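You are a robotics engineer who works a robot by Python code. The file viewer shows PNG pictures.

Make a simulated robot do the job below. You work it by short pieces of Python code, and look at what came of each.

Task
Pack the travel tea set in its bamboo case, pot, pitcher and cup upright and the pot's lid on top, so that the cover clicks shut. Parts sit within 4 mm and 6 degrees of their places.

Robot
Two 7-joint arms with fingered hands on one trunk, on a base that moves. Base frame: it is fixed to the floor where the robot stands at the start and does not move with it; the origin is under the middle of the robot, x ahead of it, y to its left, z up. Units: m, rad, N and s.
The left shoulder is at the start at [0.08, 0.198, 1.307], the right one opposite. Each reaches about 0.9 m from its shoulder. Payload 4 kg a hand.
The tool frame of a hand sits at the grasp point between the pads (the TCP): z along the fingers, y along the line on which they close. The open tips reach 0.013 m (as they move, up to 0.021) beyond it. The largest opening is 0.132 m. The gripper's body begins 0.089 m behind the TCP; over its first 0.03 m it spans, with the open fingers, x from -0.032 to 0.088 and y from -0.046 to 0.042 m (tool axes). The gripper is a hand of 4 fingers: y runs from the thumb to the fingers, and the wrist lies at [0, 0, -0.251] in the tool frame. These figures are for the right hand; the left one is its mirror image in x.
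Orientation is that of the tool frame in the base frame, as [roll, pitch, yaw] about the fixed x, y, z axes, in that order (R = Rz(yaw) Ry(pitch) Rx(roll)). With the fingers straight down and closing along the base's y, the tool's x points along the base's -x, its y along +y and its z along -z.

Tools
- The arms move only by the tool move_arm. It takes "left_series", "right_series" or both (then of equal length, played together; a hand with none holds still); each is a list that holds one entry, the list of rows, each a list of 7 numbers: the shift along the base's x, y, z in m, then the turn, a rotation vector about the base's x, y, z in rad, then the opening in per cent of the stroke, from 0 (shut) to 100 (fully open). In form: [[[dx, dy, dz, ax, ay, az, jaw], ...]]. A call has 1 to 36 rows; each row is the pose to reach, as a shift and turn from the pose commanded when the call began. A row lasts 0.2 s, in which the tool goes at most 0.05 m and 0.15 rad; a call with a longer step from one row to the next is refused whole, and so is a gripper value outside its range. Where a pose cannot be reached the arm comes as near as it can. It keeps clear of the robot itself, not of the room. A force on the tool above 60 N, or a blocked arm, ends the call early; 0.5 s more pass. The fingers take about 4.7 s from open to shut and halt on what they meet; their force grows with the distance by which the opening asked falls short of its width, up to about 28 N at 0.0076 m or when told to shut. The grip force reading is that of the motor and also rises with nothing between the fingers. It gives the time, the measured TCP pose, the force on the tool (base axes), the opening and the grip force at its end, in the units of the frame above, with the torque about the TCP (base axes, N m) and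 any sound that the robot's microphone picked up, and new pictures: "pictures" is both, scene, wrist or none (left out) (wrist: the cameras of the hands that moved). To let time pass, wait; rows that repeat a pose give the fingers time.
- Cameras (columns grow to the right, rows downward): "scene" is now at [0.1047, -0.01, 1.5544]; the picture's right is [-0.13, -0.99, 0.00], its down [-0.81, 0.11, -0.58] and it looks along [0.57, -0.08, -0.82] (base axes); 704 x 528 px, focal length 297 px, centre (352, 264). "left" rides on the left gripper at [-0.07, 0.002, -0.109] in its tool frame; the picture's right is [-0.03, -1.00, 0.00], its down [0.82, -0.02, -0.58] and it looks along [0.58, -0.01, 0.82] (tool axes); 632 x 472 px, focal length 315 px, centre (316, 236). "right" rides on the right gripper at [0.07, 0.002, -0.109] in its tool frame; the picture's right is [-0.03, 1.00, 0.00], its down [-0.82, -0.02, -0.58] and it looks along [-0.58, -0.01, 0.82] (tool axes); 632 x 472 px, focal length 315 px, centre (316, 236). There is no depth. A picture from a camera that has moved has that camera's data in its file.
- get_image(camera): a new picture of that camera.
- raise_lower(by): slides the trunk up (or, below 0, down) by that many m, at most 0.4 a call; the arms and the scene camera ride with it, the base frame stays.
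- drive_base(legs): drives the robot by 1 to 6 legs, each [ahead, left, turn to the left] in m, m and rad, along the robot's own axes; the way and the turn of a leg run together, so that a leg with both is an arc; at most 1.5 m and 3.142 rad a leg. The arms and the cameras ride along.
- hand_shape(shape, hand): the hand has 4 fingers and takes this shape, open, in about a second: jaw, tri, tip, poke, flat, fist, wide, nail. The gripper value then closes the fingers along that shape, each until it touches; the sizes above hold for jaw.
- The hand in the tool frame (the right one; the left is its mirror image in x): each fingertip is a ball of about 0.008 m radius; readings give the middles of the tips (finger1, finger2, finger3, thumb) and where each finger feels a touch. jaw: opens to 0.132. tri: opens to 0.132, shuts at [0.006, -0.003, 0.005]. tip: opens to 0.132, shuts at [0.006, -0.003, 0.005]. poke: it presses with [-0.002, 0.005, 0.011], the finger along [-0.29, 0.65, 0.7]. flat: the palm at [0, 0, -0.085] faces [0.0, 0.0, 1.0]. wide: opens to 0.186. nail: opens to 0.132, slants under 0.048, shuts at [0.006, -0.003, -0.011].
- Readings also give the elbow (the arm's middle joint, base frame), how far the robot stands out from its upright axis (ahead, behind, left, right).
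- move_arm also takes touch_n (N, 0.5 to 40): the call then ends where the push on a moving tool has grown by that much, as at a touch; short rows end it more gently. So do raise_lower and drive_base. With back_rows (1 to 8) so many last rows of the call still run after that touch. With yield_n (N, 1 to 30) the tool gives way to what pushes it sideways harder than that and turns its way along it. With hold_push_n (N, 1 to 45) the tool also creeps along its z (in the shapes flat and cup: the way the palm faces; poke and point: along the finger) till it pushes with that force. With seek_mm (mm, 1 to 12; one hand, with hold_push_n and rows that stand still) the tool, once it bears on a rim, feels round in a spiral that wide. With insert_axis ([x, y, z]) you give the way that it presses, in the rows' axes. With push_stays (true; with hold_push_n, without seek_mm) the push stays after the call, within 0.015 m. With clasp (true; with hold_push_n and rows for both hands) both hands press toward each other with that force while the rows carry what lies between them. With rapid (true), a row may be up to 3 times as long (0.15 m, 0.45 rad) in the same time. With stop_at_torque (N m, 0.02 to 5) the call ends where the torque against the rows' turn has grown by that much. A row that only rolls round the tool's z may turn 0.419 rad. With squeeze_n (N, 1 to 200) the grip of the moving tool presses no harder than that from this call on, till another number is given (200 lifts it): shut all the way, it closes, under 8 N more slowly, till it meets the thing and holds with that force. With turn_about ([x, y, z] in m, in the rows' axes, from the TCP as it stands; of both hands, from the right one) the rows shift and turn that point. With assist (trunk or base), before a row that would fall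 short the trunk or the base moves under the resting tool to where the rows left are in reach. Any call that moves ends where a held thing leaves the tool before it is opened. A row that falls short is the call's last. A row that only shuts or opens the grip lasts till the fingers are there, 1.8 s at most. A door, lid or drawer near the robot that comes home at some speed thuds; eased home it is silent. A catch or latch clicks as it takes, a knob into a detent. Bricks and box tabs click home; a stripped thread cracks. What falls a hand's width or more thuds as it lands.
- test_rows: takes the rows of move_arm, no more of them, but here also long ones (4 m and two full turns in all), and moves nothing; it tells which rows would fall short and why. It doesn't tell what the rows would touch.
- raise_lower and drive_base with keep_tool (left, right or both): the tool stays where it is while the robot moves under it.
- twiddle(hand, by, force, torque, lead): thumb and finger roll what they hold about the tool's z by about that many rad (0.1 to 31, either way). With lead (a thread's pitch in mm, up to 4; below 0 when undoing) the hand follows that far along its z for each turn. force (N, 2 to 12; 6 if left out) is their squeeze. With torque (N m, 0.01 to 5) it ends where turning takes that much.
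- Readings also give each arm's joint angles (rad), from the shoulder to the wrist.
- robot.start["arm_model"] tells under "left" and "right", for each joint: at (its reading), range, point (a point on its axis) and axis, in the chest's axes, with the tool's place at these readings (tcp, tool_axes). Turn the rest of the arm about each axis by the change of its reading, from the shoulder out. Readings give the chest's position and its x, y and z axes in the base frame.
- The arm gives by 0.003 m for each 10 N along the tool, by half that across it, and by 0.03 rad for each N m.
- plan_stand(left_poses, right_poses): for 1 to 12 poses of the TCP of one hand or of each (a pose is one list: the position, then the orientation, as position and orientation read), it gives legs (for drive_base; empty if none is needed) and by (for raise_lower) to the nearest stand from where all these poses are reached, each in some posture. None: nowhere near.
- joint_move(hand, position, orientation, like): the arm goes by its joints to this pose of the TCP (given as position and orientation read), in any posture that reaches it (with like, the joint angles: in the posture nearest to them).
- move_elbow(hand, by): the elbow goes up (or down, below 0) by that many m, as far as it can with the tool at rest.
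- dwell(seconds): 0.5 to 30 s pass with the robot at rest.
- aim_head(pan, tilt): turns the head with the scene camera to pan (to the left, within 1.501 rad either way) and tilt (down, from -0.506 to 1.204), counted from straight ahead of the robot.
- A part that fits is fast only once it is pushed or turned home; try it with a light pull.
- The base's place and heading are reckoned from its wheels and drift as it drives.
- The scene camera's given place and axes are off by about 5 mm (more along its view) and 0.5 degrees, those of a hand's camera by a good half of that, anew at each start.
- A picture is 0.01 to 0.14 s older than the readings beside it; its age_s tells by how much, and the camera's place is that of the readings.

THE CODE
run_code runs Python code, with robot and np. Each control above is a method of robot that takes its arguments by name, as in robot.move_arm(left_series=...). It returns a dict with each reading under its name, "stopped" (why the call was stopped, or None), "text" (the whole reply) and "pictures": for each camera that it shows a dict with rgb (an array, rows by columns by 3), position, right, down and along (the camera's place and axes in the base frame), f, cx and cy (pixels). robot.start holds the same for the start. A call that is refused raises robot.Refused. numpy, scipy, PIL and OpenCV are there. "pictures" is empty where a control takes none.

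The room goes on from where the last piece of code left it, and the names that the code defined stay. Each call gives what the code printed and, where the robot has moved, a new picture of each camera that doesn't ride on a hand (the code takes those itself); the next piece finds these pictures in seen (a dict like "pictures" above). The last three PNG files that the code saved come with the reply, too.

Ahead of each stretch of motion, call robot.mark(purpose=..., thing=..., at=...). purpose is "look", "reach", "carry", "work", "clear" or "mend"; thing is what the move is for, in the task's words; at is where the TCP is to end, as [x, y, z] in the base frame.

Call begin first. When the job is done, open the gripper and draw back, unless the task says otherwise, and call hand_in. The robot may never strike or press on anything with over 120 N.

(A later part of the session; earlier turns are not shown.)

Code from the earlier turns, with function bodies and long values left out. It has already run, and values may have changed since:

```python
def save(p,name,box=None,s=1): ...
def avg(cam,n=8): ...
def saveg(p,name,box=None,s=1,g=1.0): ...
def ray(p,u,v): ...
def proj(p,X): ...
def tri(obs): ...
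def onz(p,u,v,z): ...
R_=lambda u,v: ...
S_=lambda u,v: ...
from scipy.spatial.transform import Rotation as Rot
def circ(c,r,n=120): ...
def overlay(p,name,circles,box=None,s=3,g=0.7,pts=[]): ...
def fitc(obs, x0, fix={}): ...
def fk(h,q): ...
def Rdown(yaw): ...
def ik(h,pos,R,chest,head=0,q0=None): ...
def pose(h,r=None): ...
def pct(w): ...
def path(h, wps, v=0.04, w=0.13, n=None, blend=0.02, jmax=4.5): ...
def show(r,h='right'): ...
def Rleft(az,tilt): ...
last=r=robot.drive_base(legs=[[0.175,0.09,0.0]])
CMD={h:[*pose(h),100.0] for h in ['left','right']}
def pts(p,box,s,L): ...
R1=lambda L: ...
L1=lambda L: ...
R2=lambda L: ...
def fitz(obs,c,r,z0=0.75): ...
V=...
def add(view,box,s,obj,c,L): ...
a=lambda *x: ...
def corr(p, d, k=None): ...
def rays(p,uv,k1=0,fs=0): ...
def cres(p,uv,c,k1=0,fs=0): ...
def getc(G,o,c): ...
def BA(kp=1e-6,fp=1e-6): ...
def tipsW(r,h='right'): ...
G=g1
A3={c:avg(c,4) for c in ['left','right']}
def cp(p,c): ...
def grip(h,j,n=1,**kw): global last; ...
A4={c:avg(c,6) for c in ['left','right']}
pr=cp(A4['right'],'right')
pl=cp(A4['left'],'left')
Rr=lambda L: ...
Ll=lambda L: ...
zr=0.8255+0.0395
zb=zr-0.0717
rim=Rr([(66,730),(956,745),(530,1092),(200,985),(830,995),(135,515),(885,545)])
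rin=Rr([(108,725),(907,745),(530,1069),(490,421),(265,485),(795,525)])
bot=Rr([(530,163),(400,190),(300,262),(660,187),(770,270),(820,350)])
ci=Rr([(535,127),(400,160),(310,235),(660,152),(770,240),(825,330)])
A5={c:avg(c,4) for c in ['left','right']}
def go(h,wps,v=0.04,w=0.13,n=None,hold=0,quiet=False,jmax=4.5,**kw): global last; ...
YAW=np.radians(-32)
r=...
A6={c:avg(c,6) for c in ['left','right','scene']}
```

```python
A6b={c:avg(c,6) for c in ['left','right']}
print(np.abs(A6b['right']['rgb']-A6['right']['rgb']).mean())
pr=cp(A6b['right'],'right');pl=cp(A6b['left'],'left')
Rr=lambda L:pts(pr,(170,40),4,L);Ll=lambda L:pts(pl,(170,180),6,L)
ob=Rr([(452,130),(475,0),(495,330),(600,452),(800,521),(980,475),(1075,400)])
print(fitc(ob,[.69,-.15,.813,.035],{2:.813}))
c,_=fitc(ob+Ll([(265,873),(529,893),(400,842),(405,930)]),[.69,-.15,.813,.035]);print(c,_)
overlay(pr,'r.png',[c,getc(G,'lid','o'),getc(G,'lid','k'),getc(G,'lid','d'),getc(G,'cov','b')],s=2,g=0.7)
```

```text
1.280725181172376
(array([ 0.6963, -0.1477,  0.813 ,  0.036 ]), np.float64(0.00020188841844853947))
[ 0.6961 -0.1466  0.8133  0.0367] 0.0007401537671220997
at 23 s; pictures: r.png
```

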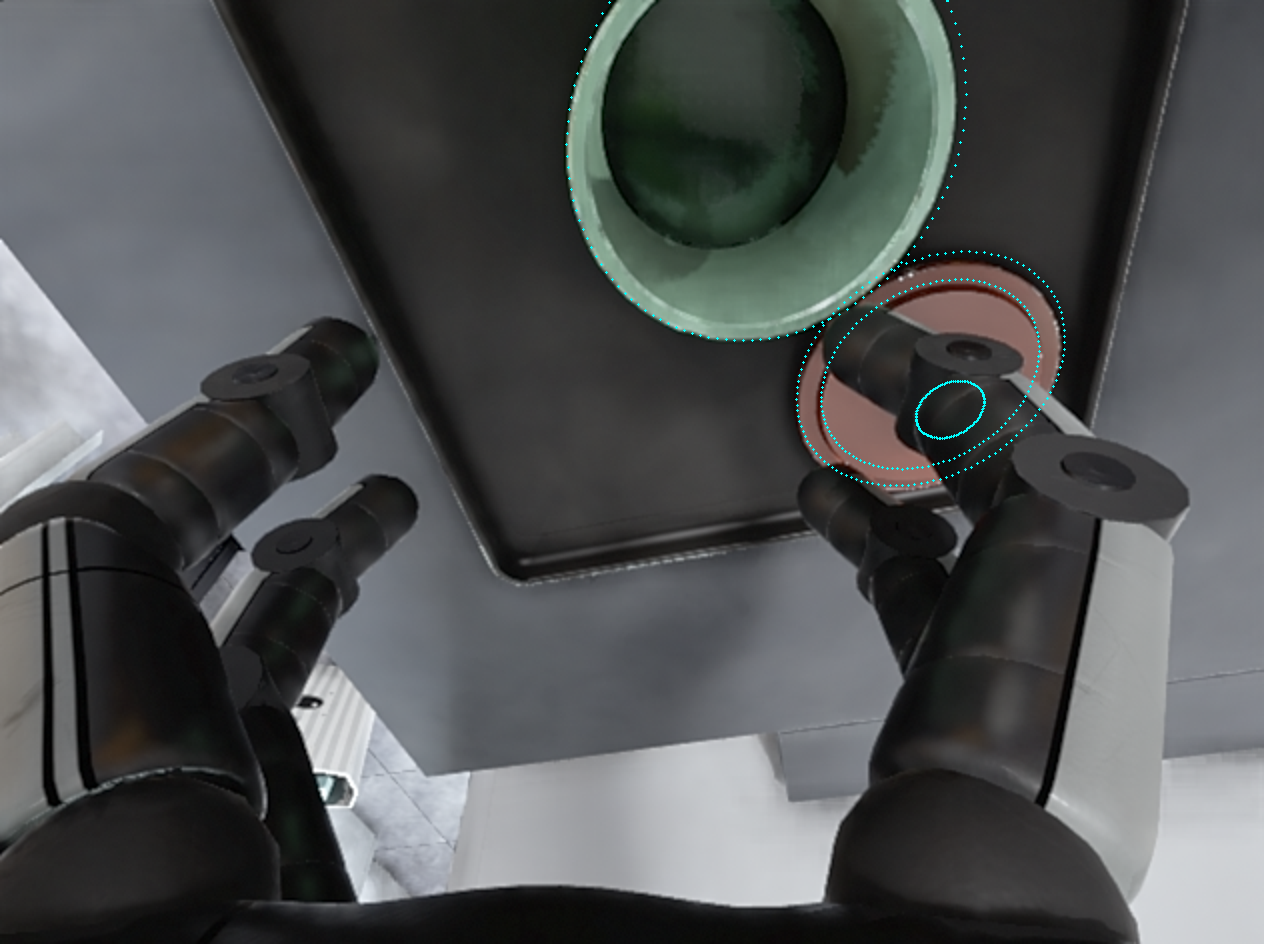

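```python
V['r3']=(A3['right'],'right',0);V['r6']=(A6['right'],'right',0);V['r4']=(A4['right'],'right',0);V['l6']=(A6['left'],'left',0)
a=lambda *x:add('r3',(0,0),2,*x)
a('pot','i',[(404,470),(806,480),(600,308),(610,630)]);a('pot','o',[(379,470),(829,475),(610,643)]);a('lid','o',[(800,610),(680,691)]);a('lid','k',[(660,660),(719,660),(690,680)]);a('pit','o',[(471,705),(370,777),(340,622)]);a('cup','o',[(510,98),(400,62),(620,55)]);a('cov','b',[(300,80),(275,165)])
a=lambda *x:add('r6',(0,0),2,*x)
a('lid','o',[(798,400),(1061,340),(830,464),(1030,286)]);a('lid','d',[(821,400),(950,291),(1020,312)])
add('r4',(170,50),4,'bas','i',[(535,127),(400,160),(310,235),(660,152),(770,240),(825,330)]);add('r4',(170,50),4,'bas','B',[(540,17),(400,57),(690,55)]);add('r4',(170,50),4,'bas','S',[(540,47),(205,350),(880,380)])
a=lambda *x:add('l6',(170,180),6,*x)
a('lid','o',[(595,778),(858,791),(680,834),(790,835)]);a('lid','k',[(689,845),(755,847),(722,859)]);a('cup','o',[(183,610),(466,637),(315,569),(350,691)]);a('cup','b',[(330,407)]);a('bas','B',[(930,57),(765,105),(1095,100)]);a('bas','S',[(678,310),(1188,290),(930,170)]);a('cov','o',[(151,810),(5,728),(5,864)])
G,MC,PS=BA()
pr=PS['r6'];pl=PS['l6']
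ob=pts(pr,(170,40),4,[(452,130),(475,0),(495,330),(600,452),(800,521),(980,475),(1075,400)])+pts(pr,(0,0),2,[(956,105),(930,10),(935,205)])
print(fitc(ob,[.69,-.15,.813,.035],{2:G['pit']['z']}),fitc(ob,[.69,-.15,.813,.035],{3:G['pit']['ro']}))
```

```text
cost 267.74339812704346 455
cup {'x': 0.6099, 'y': -0.0521, 'z': 0.7961, 'ro': 0.031, 'ri': 0.0268, 'zf': 0.7557}
pot {'x': 0.6956, 'y': -0.0904, 'z': 0.8249, 'ro': 0.041, 'ri': 0.0366, 'zf': 0.7574}
pit {'x': 0.7219, 'y': -0.1989, 'z': 0.8128, 'ro': 0.0363, 'ri': 0.0316, 'zf': 0.7564}
cov {'x': 0.5644, 'y': -0.1408, 'z': 0.8245, 'ro': 0.0503, 'zk': 0.8425, 'rk': 0.0135}
bas {'x': 0.6418, 'y': 0.1087, 'z': 0.7816, 'ro': 0.0465, 'ri': 0.0419, 'zf': 0.7541, 'zB': 0.747, 'zS': 0.7732, 'rS': 0.0504}
lid {'x': 0.7997, 'y': -0.1293, 'z': 0.7592, 'ro': 0.0417, 'zd': 0.7605, 'rd': 0.0343, 'zk': 0.7773, 'rk': 0.0101}
tray {'z': 0.7535}
scene [-0.0008 -0.0024 -0.0044 -0.0026 -0.0014 -0.0088 -0.     -0.    ]
left [-0.0024  0.0014  0.0009 -0.0007 -0.0021 -0.0075 -0.      0.    ]
right [ 0.0056 -0.0015  0.0031  0.0007 -0.0036  0.0008  0.      0.    ]
od [ 0.001  -0.0037  0.0056]
[[ 0.895  -0.4426  0.7478]
 [ 0.4029 -0.2685  0.749 ]
 [ 0.6326  0.3454  0.7393]
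 [ 0.5625 -0.0068  0.4042]
 [ 0.9791 -0.2686  0.7392]]
(array([ 0.6951, -0.1477,  0.8128,  0.0361]), np.float64(0.00034630288913369895)) (array([ 0.6953, -0.1477,  0.8122,  0.0363]), np.float64(0.0003478562033277958))
at 23 s; pictures: none, as the robot has not moved
```

```python
robot.mark(purpose='reach',thing='pitcher',at=[0.695,-0.1475,0.811])
r=go('right',[((0.695,-0.1475,0.836),None,None),((0.695,-0.1475,0.8335),None,None),((0.695,-0.1475,0.811),None,None)],v=0.014)
A7={c:avg(c,6) for c in ['left','right']};r7=r
PIT=np.array([.6951,-.1477,.8128,.0361])
overlay(cp(A7['right'],'right'),'r.png',[PIT],box=(140,80,460,330),s=4,g=0.8)
overlay(cp(A7['left'],'left'),'l.png',[],box=(180,270,300,390),s=8,g=0.55)
```

```text
stopped None | t 24.5
  right_position [0.6947, -0.1474, 0.8124]
  right_orientation [-3.14, 0.002, 2.588]
  right_ft_force [0.2, 0.4, -0.5]
  right_moment [-0.02, 0.02, -0.03]
  right_width 0.0826
  right_grasp_force 0.1
  right_shape jaw
  right_fingertips [[0.0184, 0.0512, 0.0054], [-0.0185, 0.0509, 0.0055], [-0.0173, -0.0523, 0.0047], [0.0195, -0.0509, 0.005]]
  right_joint angles [0.089, -0.044, 0.796, 1.016, 2.361, 2.204, 1.26]
  right joints allow a turn about the tool's z of [1.745, -4.363]
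  robot x, y, heading [0.1783, 0.0867, 0.007]
  chest position [0.1762, 0.0881, 1.3047]
  meas-cmd [-0.0003  0.0001  0.0014] [-0.0024 -0.0009  0.0049]
at 25 s; pictures: scene, r.png, l.png
```

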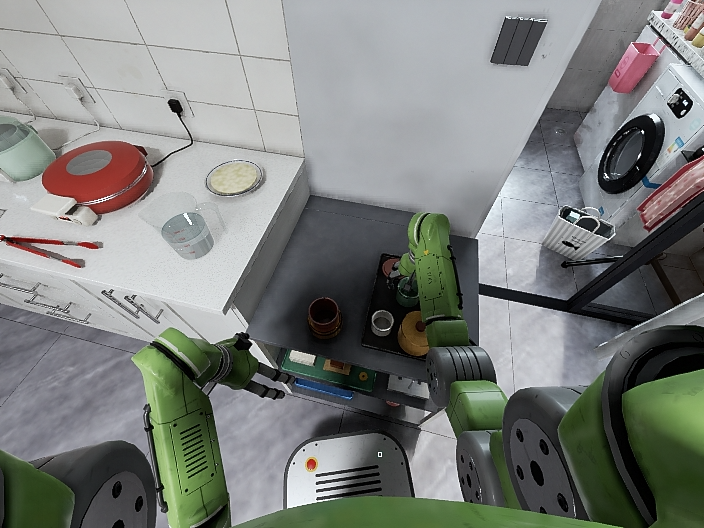

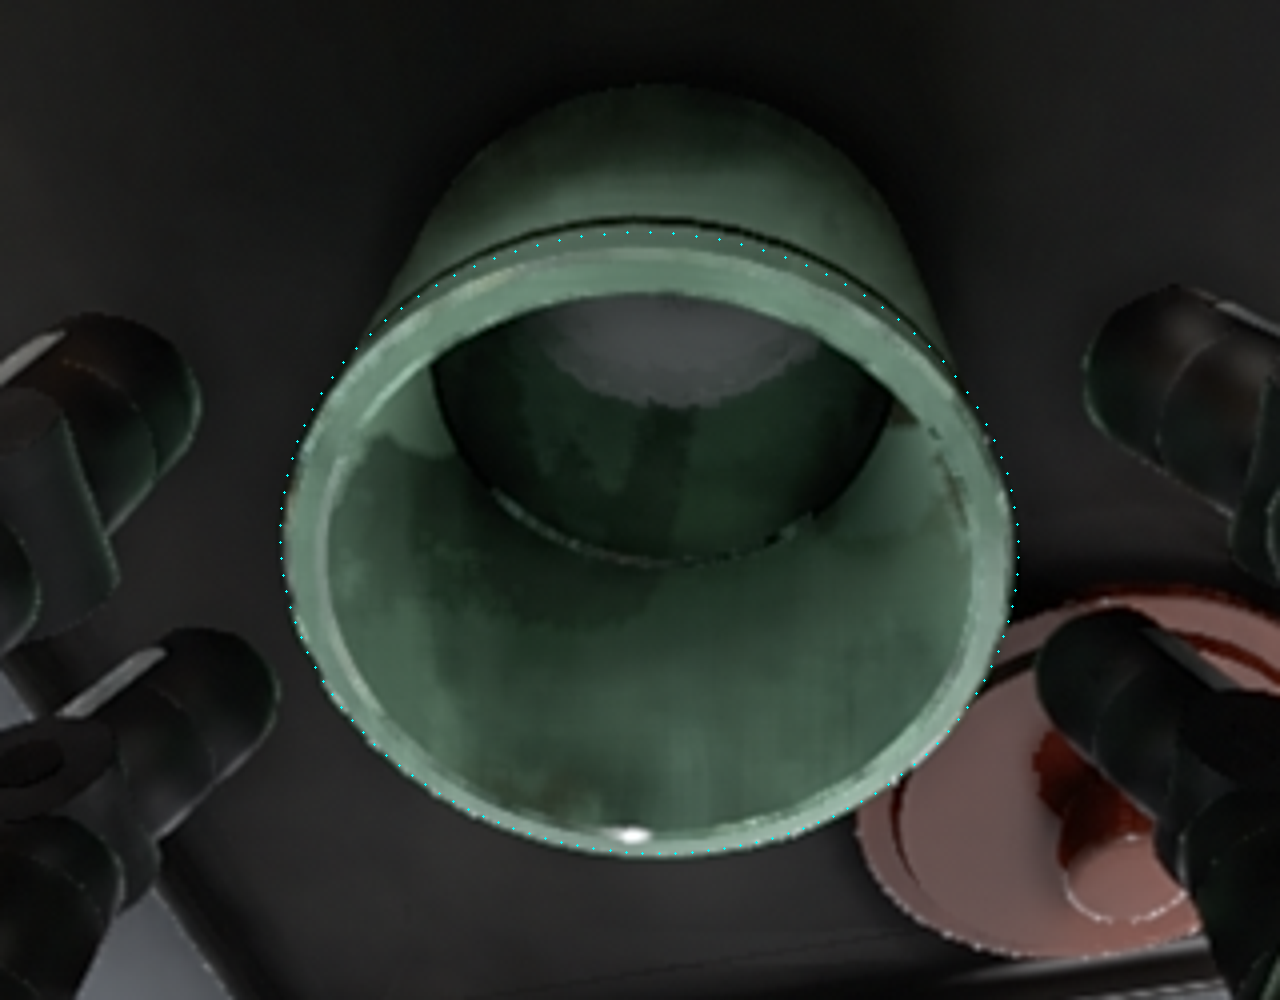

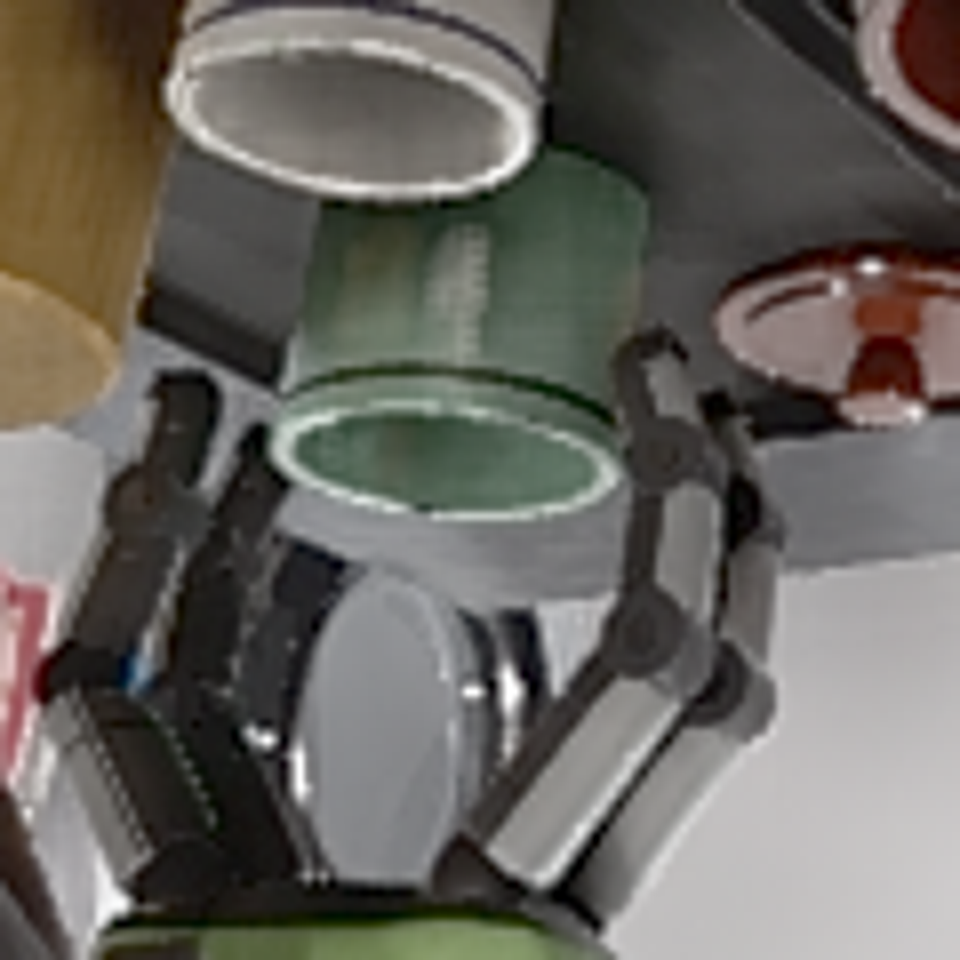

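```python
r=grip('right',pct(0.050),squeeze_n=10)
A8={c:avg(c,4) for c in ['left','right']};r8=r
overlay(cp(A8['right'],'right'),'r.png',[PIT],box=(140,80,460,330),s=4,g=0.8)
overlay(cp(A8['left'],'left'),'l.png',[],box=(180,270,300,390),s=8,g=0.55)
```

```text
stopped None | t 25.9
  right_position [0.6948, -0.1475, 0.8126]
  right_orientation [-3.14, 0.002, 2.588]
  right_ft_force [-0.1, -0.6, -0.2]
  right_mean force [0.06, 0.26, 0.03]
  right_moment [0.01, 0.02, 0.02]
  right_width 0.0563
  right_grasp_force 9.7
  right_shape jaw
  right_fingertips [[0.0177, 0.0362, 0.0056], [-0.0181, 0.0361, 0.0044], [-0.0185, -0.0356, 0.0042], [0.0186, -0.0368, 0.0051]]
  right_touch [[0.0163, 0.0306, 0.0057], [-0.0169, 0.0309, 0.0053], [-0.0161, -0.0313, 0.0048], [0.0172, -0.0308, 0.0052]]
  right_joint angles [0.089, -0.045, 0.798, 1.018, 2.361, 2.204, 1.26]
  right joints allow a turn about the tool's z of [1.745, -4.363]
  robot x, y, heading [0.1783, 0.0867, 0.007]
  chest position [0.1762, 0.0882, 1.3047]
at 26 s; pictures: scene, r.png, l.png
```

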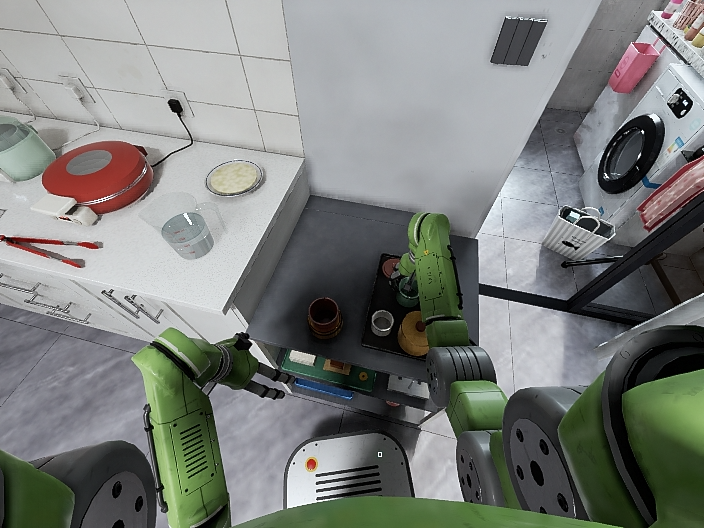

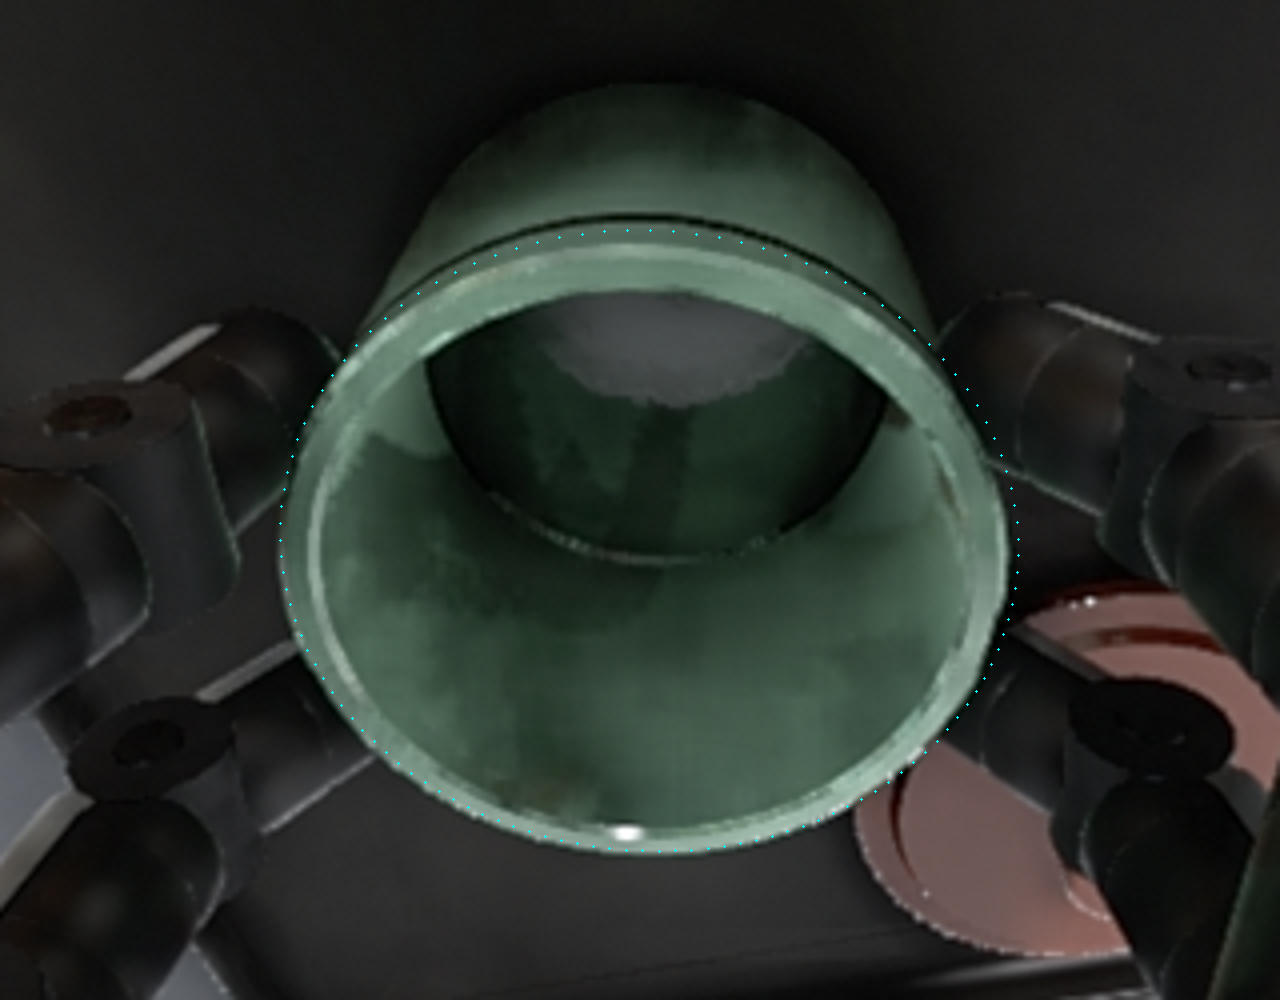

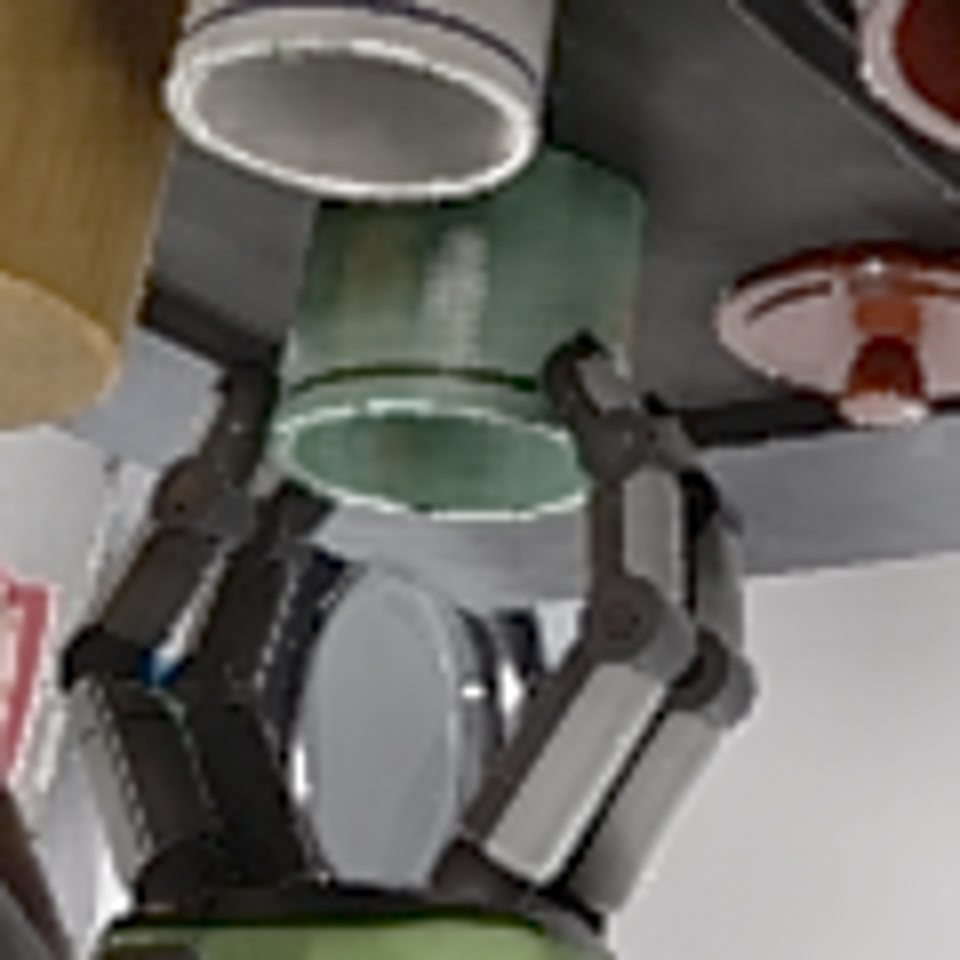

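```python
robot.mark(purpose='carry',thing='pitcher',at=[0.641,0.109,0.84])
r=go('right',[((0.695,-0.1475,0.835),None,None),((0.692,-0.13,0.88),None,None),((0.66,0.03,0.912),None,None),((0.6413,0.109,0.91),None,None),((0.6413,0.109,0.8955),None,None)],v=0.028)
A9={c:avg(c,6) for c in ['left','right']};r9=r
POT=np.array([.6425,.1083,.828,.0403])
overlay(cp(A9['right'],'right'),'r.png',[POT,np.r_[POT[:3],.0363]],box=(170,50,440,320),s=4,g=0.6)
overlay(cp(A9['left'],'left'),'l.png',[],box=(250,210,400,370),s=7,g=0.55)
```

```text
stopped None | t 29.3
  right_position [0.6409, 0.1098, 0.8983]
  right_orientation [-3.14, 0.002, 2.588]
  right_ft_force [0.0, 0.6, -1.0]
  right_moment [-0.03, 0.01, -0.01]
  right_width 0.0562
  right_grasp_force 9.8
  right_shape jaw
  right_fingertips [[0.0177, 0.0362, 0.0056], [-0.0181, 0.0361, 0.0044], [-0.0185, -0.0356, 0.0042], [0.0186, -0.0368, 0.0051]]
  right_touch [[0.0158, 0.0304, 0.0055], [-0.0167, 0.0305, 0.0041], [-0.0165, -0.0313, 0.0049], [0.017, -0.031, 0.0051]]
  right_joint angles [-0.515, -0.042, 0.944, 1.072, 2.08, 2.594, 1.583]
  right joints allow a turn about the tool's z of [1.571, -4.887]
  robot x, y, heading [0.1783, 0.0867, 0.007]
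  chest position [0.1756, 0.0895, 1.3065]
  meas-cmd [-0.0004  0.0008  0.0028] [-0.0024 -0.0009  0.0049]
at 29 s; pictures: scene, r.png, l.png
```

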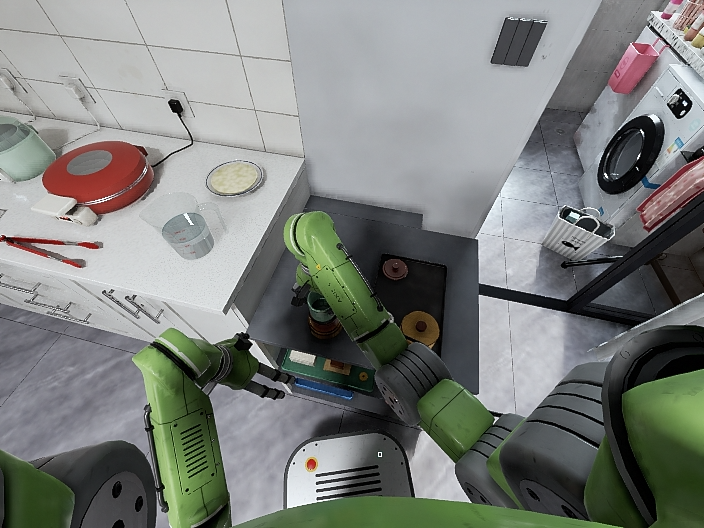

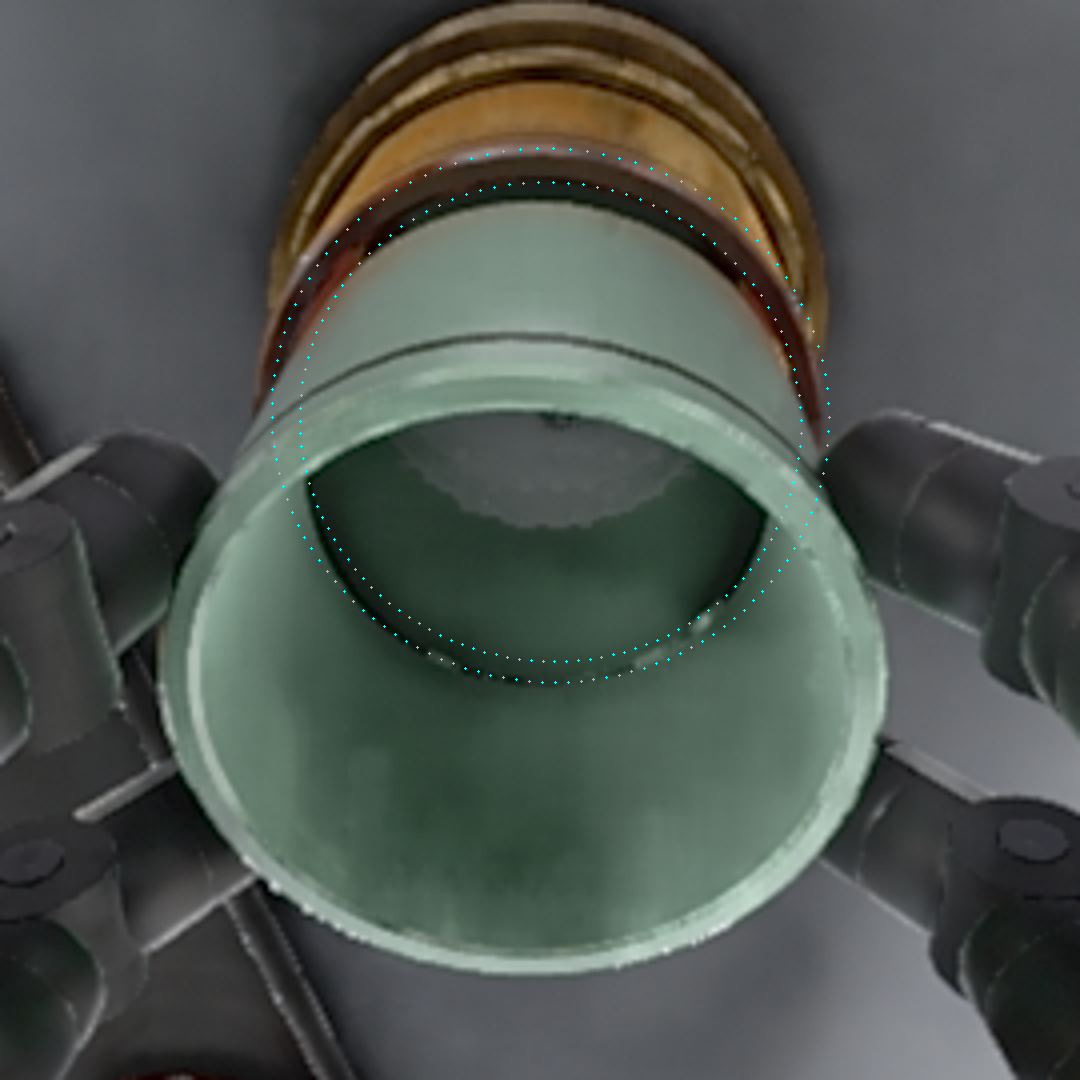

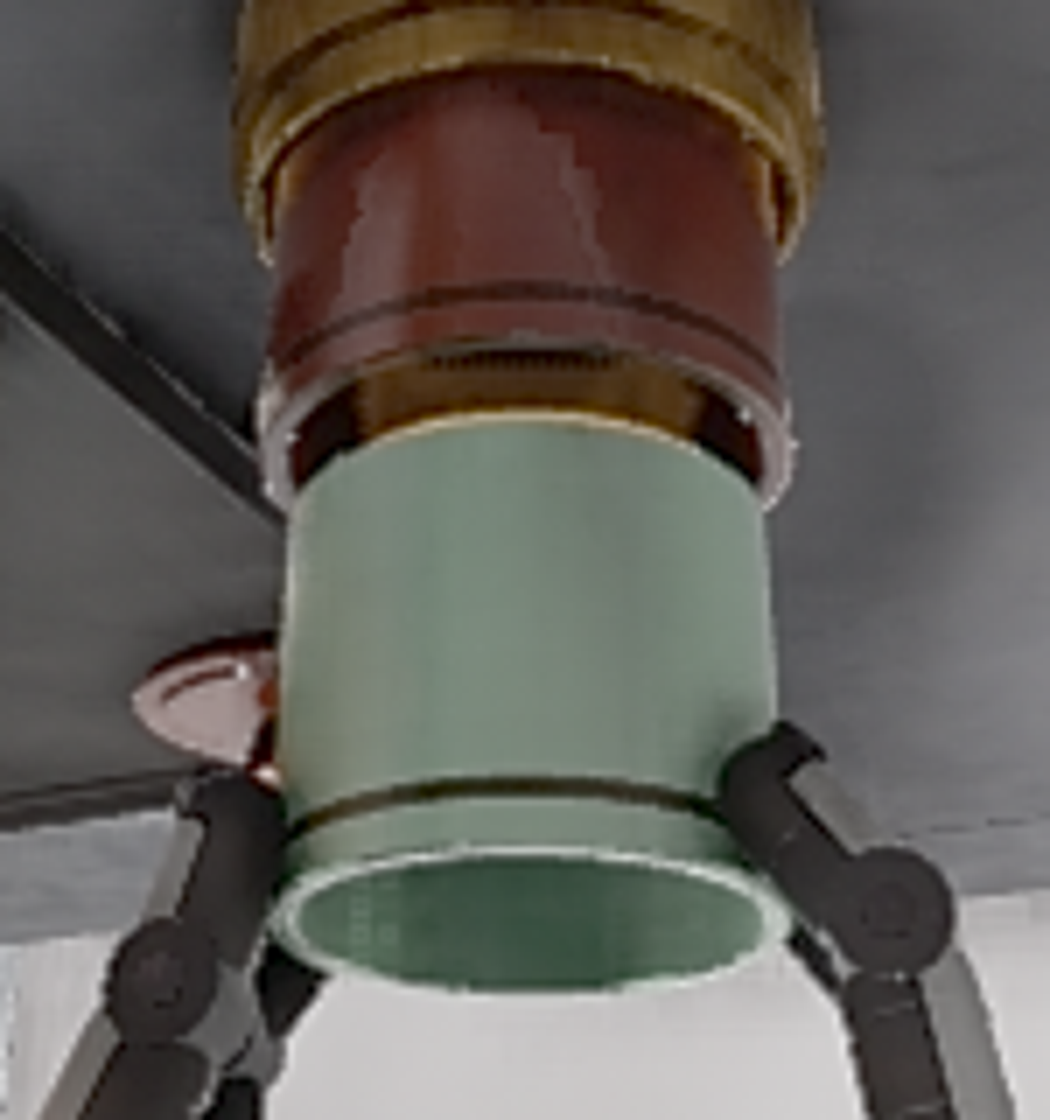

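```python
pr=cp(A9['right'],'right');pl=cp(A9['left'],'left')
Rr=lambda L:pts(pr,(170,50),4,L);Ll=lambda L:pts(pl,(250,210),7,L)
rim=Rr([(160,680),(888,685),(540,976),(270,885),(800,880),(215,515),(850,550),(520,362)])
c,_=fitc(rim,[.64,.11,.9,.035],{3:.0354});print('rim',c,_)
zb=c[2]-0.059
bot=Rr([(540,199),(430,221),(355,275),(650,221),(740,292)])
print('bot',fitc(bot,[.64,.11,zb,.04],{2:zb}),fitc(bot,[.64,.11,zb,.04],{2:zb,3:.0352}))
ci=Rr([(540,177),(420,205),(660,205),(745,280)])
print('pot in',fitc(ci,[.64,.11,.828,.04],{2:.828,3:.0365}))
co=Rr([(540,143),(257,405),(823,430),(305,255),(795,295)])
print('pot out',fitc(co,[.64,.11,.828,.04],{2:.828}))
print('L rim',fitc(Ll([(268,918),(795,918),(530,843),(530,995)]),[.64,.11,.9,.04],{3:.036}))
print('L bot',fitc(Ll([(530,411),(290,495),(763,497),(380,435),(680,437)]),[.64,.11,zb,.04],{2:zb,3:.0352}))
print('L pot',fitc(Ll([(257,450),(797,455),(530,333)]),[.64,.11,zb,.04],{2:.828,3:.0408}))
```

```text
rim [0.6412 0.1084 0.9002 0.0354] 0.0002871504958303788
bot (array([0.6394, 0.1096, 0.8412, 0.0339]), np.float64(9.155041151904236e-05)) (array([0.6406, 0.1088, 0.8412, 0.0352]), np.float64(0.00019633183835712125))
pot in (array([0.6415, 0.1076, 0.828 , 0.0365]), np.float64(0.00012299164555038694))
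pot out (array([0.6416, 0.1072, 0.828 , 0.041 ]), np.float64(0.00015077722914870953))
L rim (array([0.6468, 0.1056, 0.8962, 0.036 ]), np.float64(0.0005438112126190726))
L bot (array([0.6371, 0.1139, 0.8412, 0.0352]), np.float64(0.00034994509785325474))
L pot (array([0.6421, 0.1093, 0.828 , 0.0408]), np.float64(0.0004735501954383139))
at 29 s; pictures: none, as the robot has not moved
```

```python
r=go('right',[((0.6418,0.1082,0.888),None,None),((0.6418,0.1082,0.836),None,None)],v=0.005,touch_n=2.5)
A10={c:avg(c,4) for c in ['left','right']};r10=r
overlay(cp(A10['right'],'right'),'r.png',[],box=(170,50,440,320),s=3,g=0.6)
overlay(cp(A10['left'],'left'),'l.png',[],box=(250,180,400,340),s=6,g=0.55)
```

```text
stopped stopped in row 13 (right hand): the force on the tool changed by as much as was asked; the commanded pose now lies on the row's line, as far along as the tool got | t 32.4
  right_position [0.6416, 0.1077, 0.845]
  right_orientation [-3.14, 0.002, 2.588]
  right_ft_force [-0.2, 0.2, -0.6]
  right_moment [0.04, 0.04, -0.01]
  right_width 0.0562
  right_grasp_force 9.6
  right_shape jaw
  right_fingertips [[0.0177, 0.0362, 0.0056], [-0.0181, 0.0361, 0.0044], [-0.0185, -0.0356, 0.0042], [0.0186, -0.0368, 0.0051]]
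  right_touch [[0.0161, 0.0308, 0.0055], [-0.0168, 0.0309, 0.0049], [-0.0155, -0.031, 0.005], [0.0161, -0.0306, 0.005]]
  right_joint angles [-0.511, 0.002, 0.742, 1.138, 2.229, 2.402, 1.726]
  right joints allow a turn about the tool's z of [1.396, -5.061]
  robot x, y, heading [0.1783, 0.0867, 0.007]
  chest position [0.1761, 0.0895, 1.3065]
  stopped in row 13 (right hand) the force on the tool changed by as much as was asked; the commanded pose now lies on the row's line, as far along as the tool got
  meas-cmd [-0.0002 -0.0005  0.    ] [-0.0024 -0.0009  0.0049]
at 32 s; pictures: scene, r.png, l.png
```

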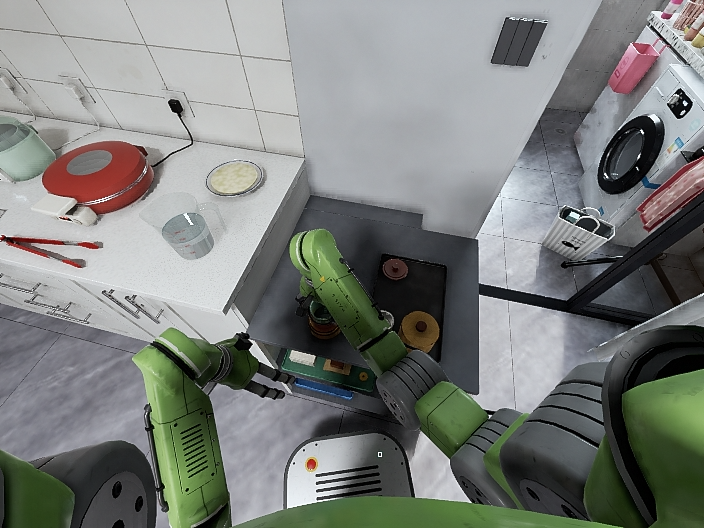

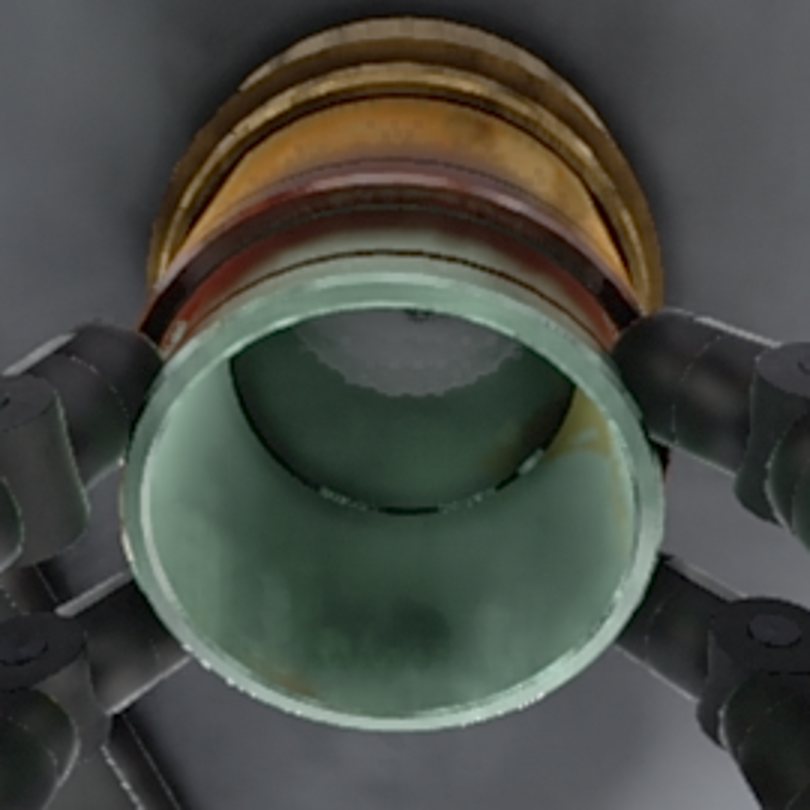

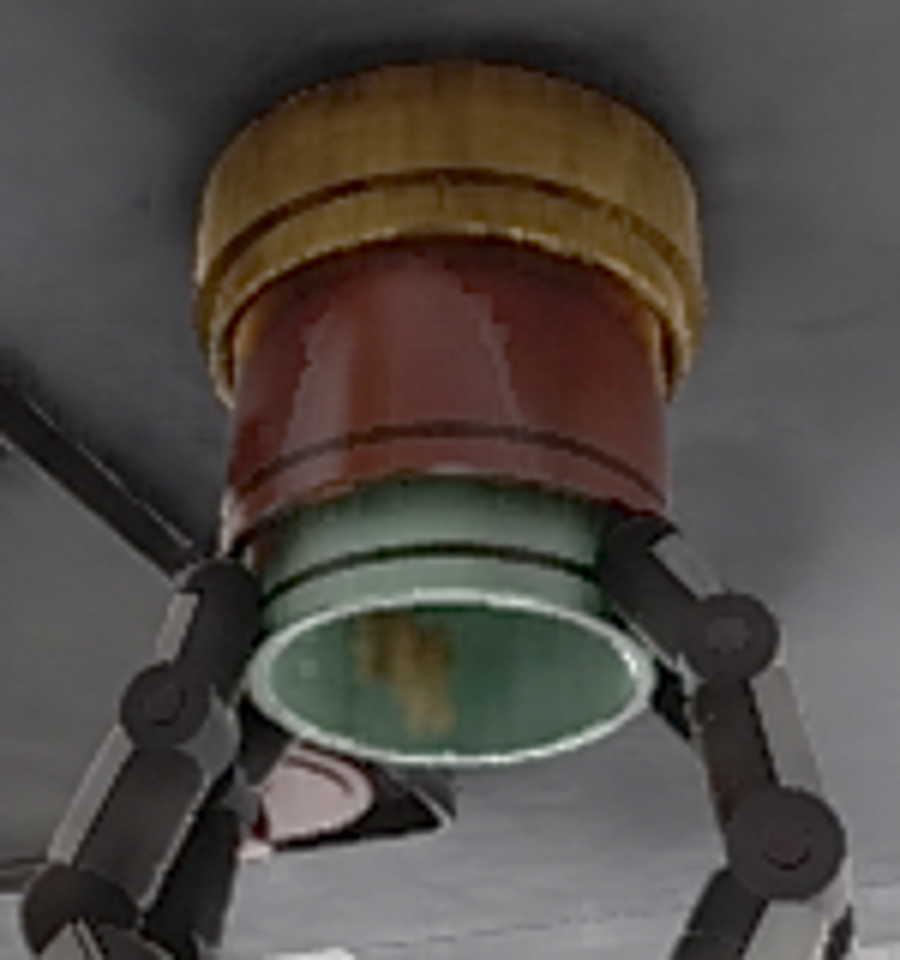

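```python
robot.mark(purpose='clear',thing='pitcher',at=[0.642,0.108,0.86])
last=r=robot.move_arm(right_series=[[[0,0,0,0,0,0,pct(0.056)],[0,0,0.0005,0,0,0,pct(0.060)],[0,0,0.001,0,0,0,pct(0.064)],[0,0,0.001,0,0,0,pct(0.069)]]]);show(r)
CMD['right'][0]=CMD['right'][0]+[0,0,0.001];CMD['right'][2]=pct(0.069)
A11={c:avg(c,4) for c in ['left','right']};r11=r
overlay(cp(A11['right'],'right'),'r.png',[],box=(170,50,440,320),s=4,g=0.6)
overlay(cp(A11['left'],'left'),'l.png',[getc(G,'cup','o'),getc(G,'lid','o'),getc(G,'cov','o')],box=(160,180,400,360),s=5,g=0.55)
```

```text
stopped None | t 34.1
  right_position [0.6421, 0.1094, 0.8463]
  right_orientation [-3.14, 0.002, 2.588]
  right_ft_force [0.2, -0.4, 0.0]
  right_moment [0.01, -0.04, -0.02]
  right_width 0.0681
  right_grasp_force 0.0
  right_shape jaw
  right_fingertips [[0.0177, 0.0427, 0.0046], [-0.0179, 0.0422, 0.0051], [-0.0177, -0.0421, 0.005], [0.0185, -0.042, 0.0049]]
  right_joint angles [-0.511, 0.003, 0.744, 1.136, 2.225, 2.405, 1.724]
  right joints allow a turn about the tool's z of [1.396, -5.061]
  robot x, y, heading [0.1783, 0.0867, 0.007]
  chest position [0.1756, 0.0894, 1.3065]
at 34 s; pictures: scene, r.png, l.png
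```

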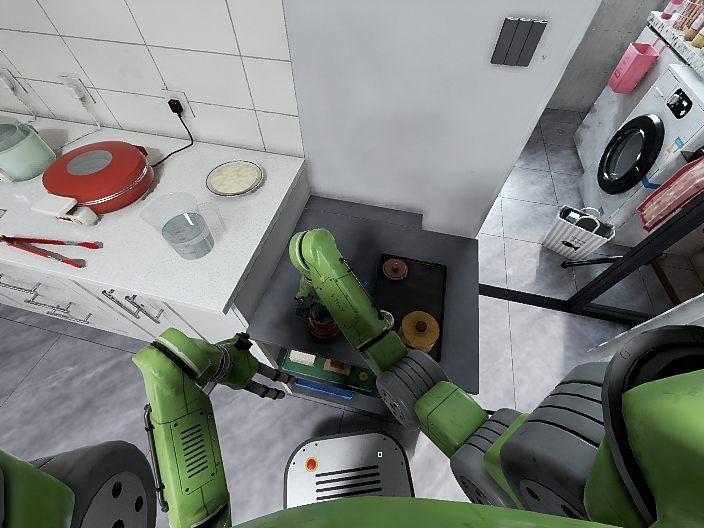

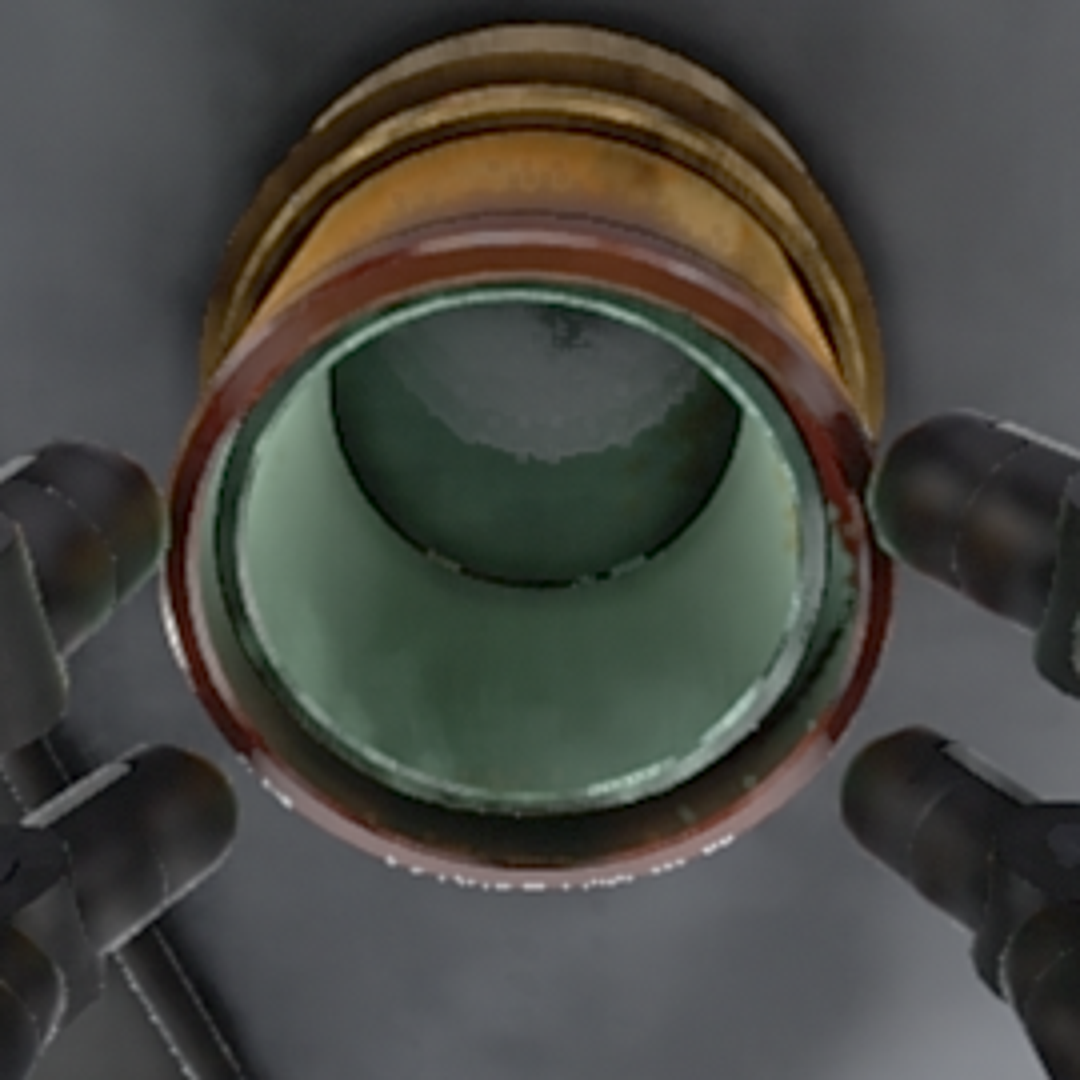

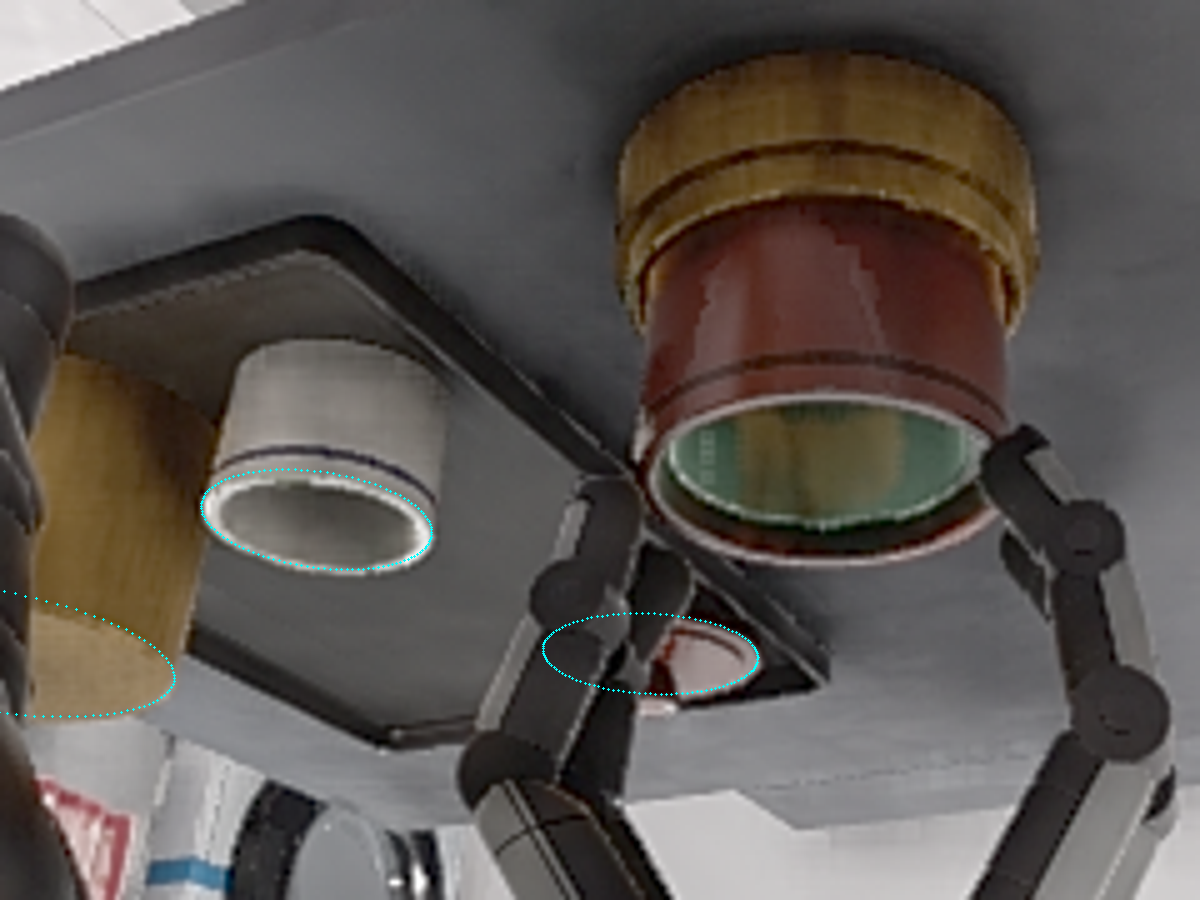

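```python
pr=cp(A11['right'],'right');Rr=lambda L:pts(pr,(170,50),4,L)
POT,_=fitc(Rr([(163,570),(893,580),(535,893),(285,805),(790,800),(205,395),(840,400),(530,230)]),[.64,.11,.83,.04],{3:.0405});print('pot',POT,_)
PIT,_=fitc(Rr([(215,530),(830,550),(530,816),(320,735),(740,737)]),[.64,.11,.82,.04],{3:.0354});print('pit',PIT,_)
YC=np.radians(50)
robot.mark(purpose='reach',thing='cup',at=[0.61,-0.052,0.797])
r=go('right',[((0.6418,0.105,0.866),None,None),((0.61,-0.052,0.862),Rdown(YC),pct(0.072)),((0.61,-0.052,0.822),None,None)],v=0.025,w=0.145)
A12={c:avg(c,6) for c in ['left','right']};r12=r
overlay(cp(A12['right'],'right'),'r.png',[getc(G,'cup','o'),getc(G,'cup','b'),getc(G,'cov','o')],box=(140,0,460,330),s=4,g=0.9)
overlay(cp(A12['left'],'left'),'l.png',[],box=(160,230,300,390),s=6,g=0.55)
```

```text
pot [0.6404 0.1083 0.8293 0.0405] 0.00034260846451410074
pit [0.6394 0.108  0.8205 0.0354] 0.00028500281722401526
stopped None | t 37.6
  right_position [0.6095, -0.0523, 0.8236]
  right_orientation [-3.141, 0.001, -2.266]
  right_ft_force [0.7, -0.6, -0.1]
  right_moment [0.01, 0.0, 0.01]
  right_width 0.0713
  right_grasp_force 0.0
  right_shape jaw
  right_fingertips [[0.0185, 0.0428, 0.0054], [-0.0182, 0.043, 0.0042], [-0.0176, -0.0431, 0.0045], [0.0181, -0.0436, 0.0051]]
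  right_joint angles [-0.155, -0.468, 1.103, 1.161, 2.334, 2.251, 0.047]
  right joints allow a turn about the tool's z of [3.142, -3.142]
  robot x, y, heading [0.1783, 0.0867, 0.007]
  chest position [0.1753, 0.0886, 1.3063]
  meas-cmd [-0.0005 -0.0003  0.0016] [ 0.0004 -0.0011  0.0029]
at 38 s; pictures: scene, r.png, l.png
```

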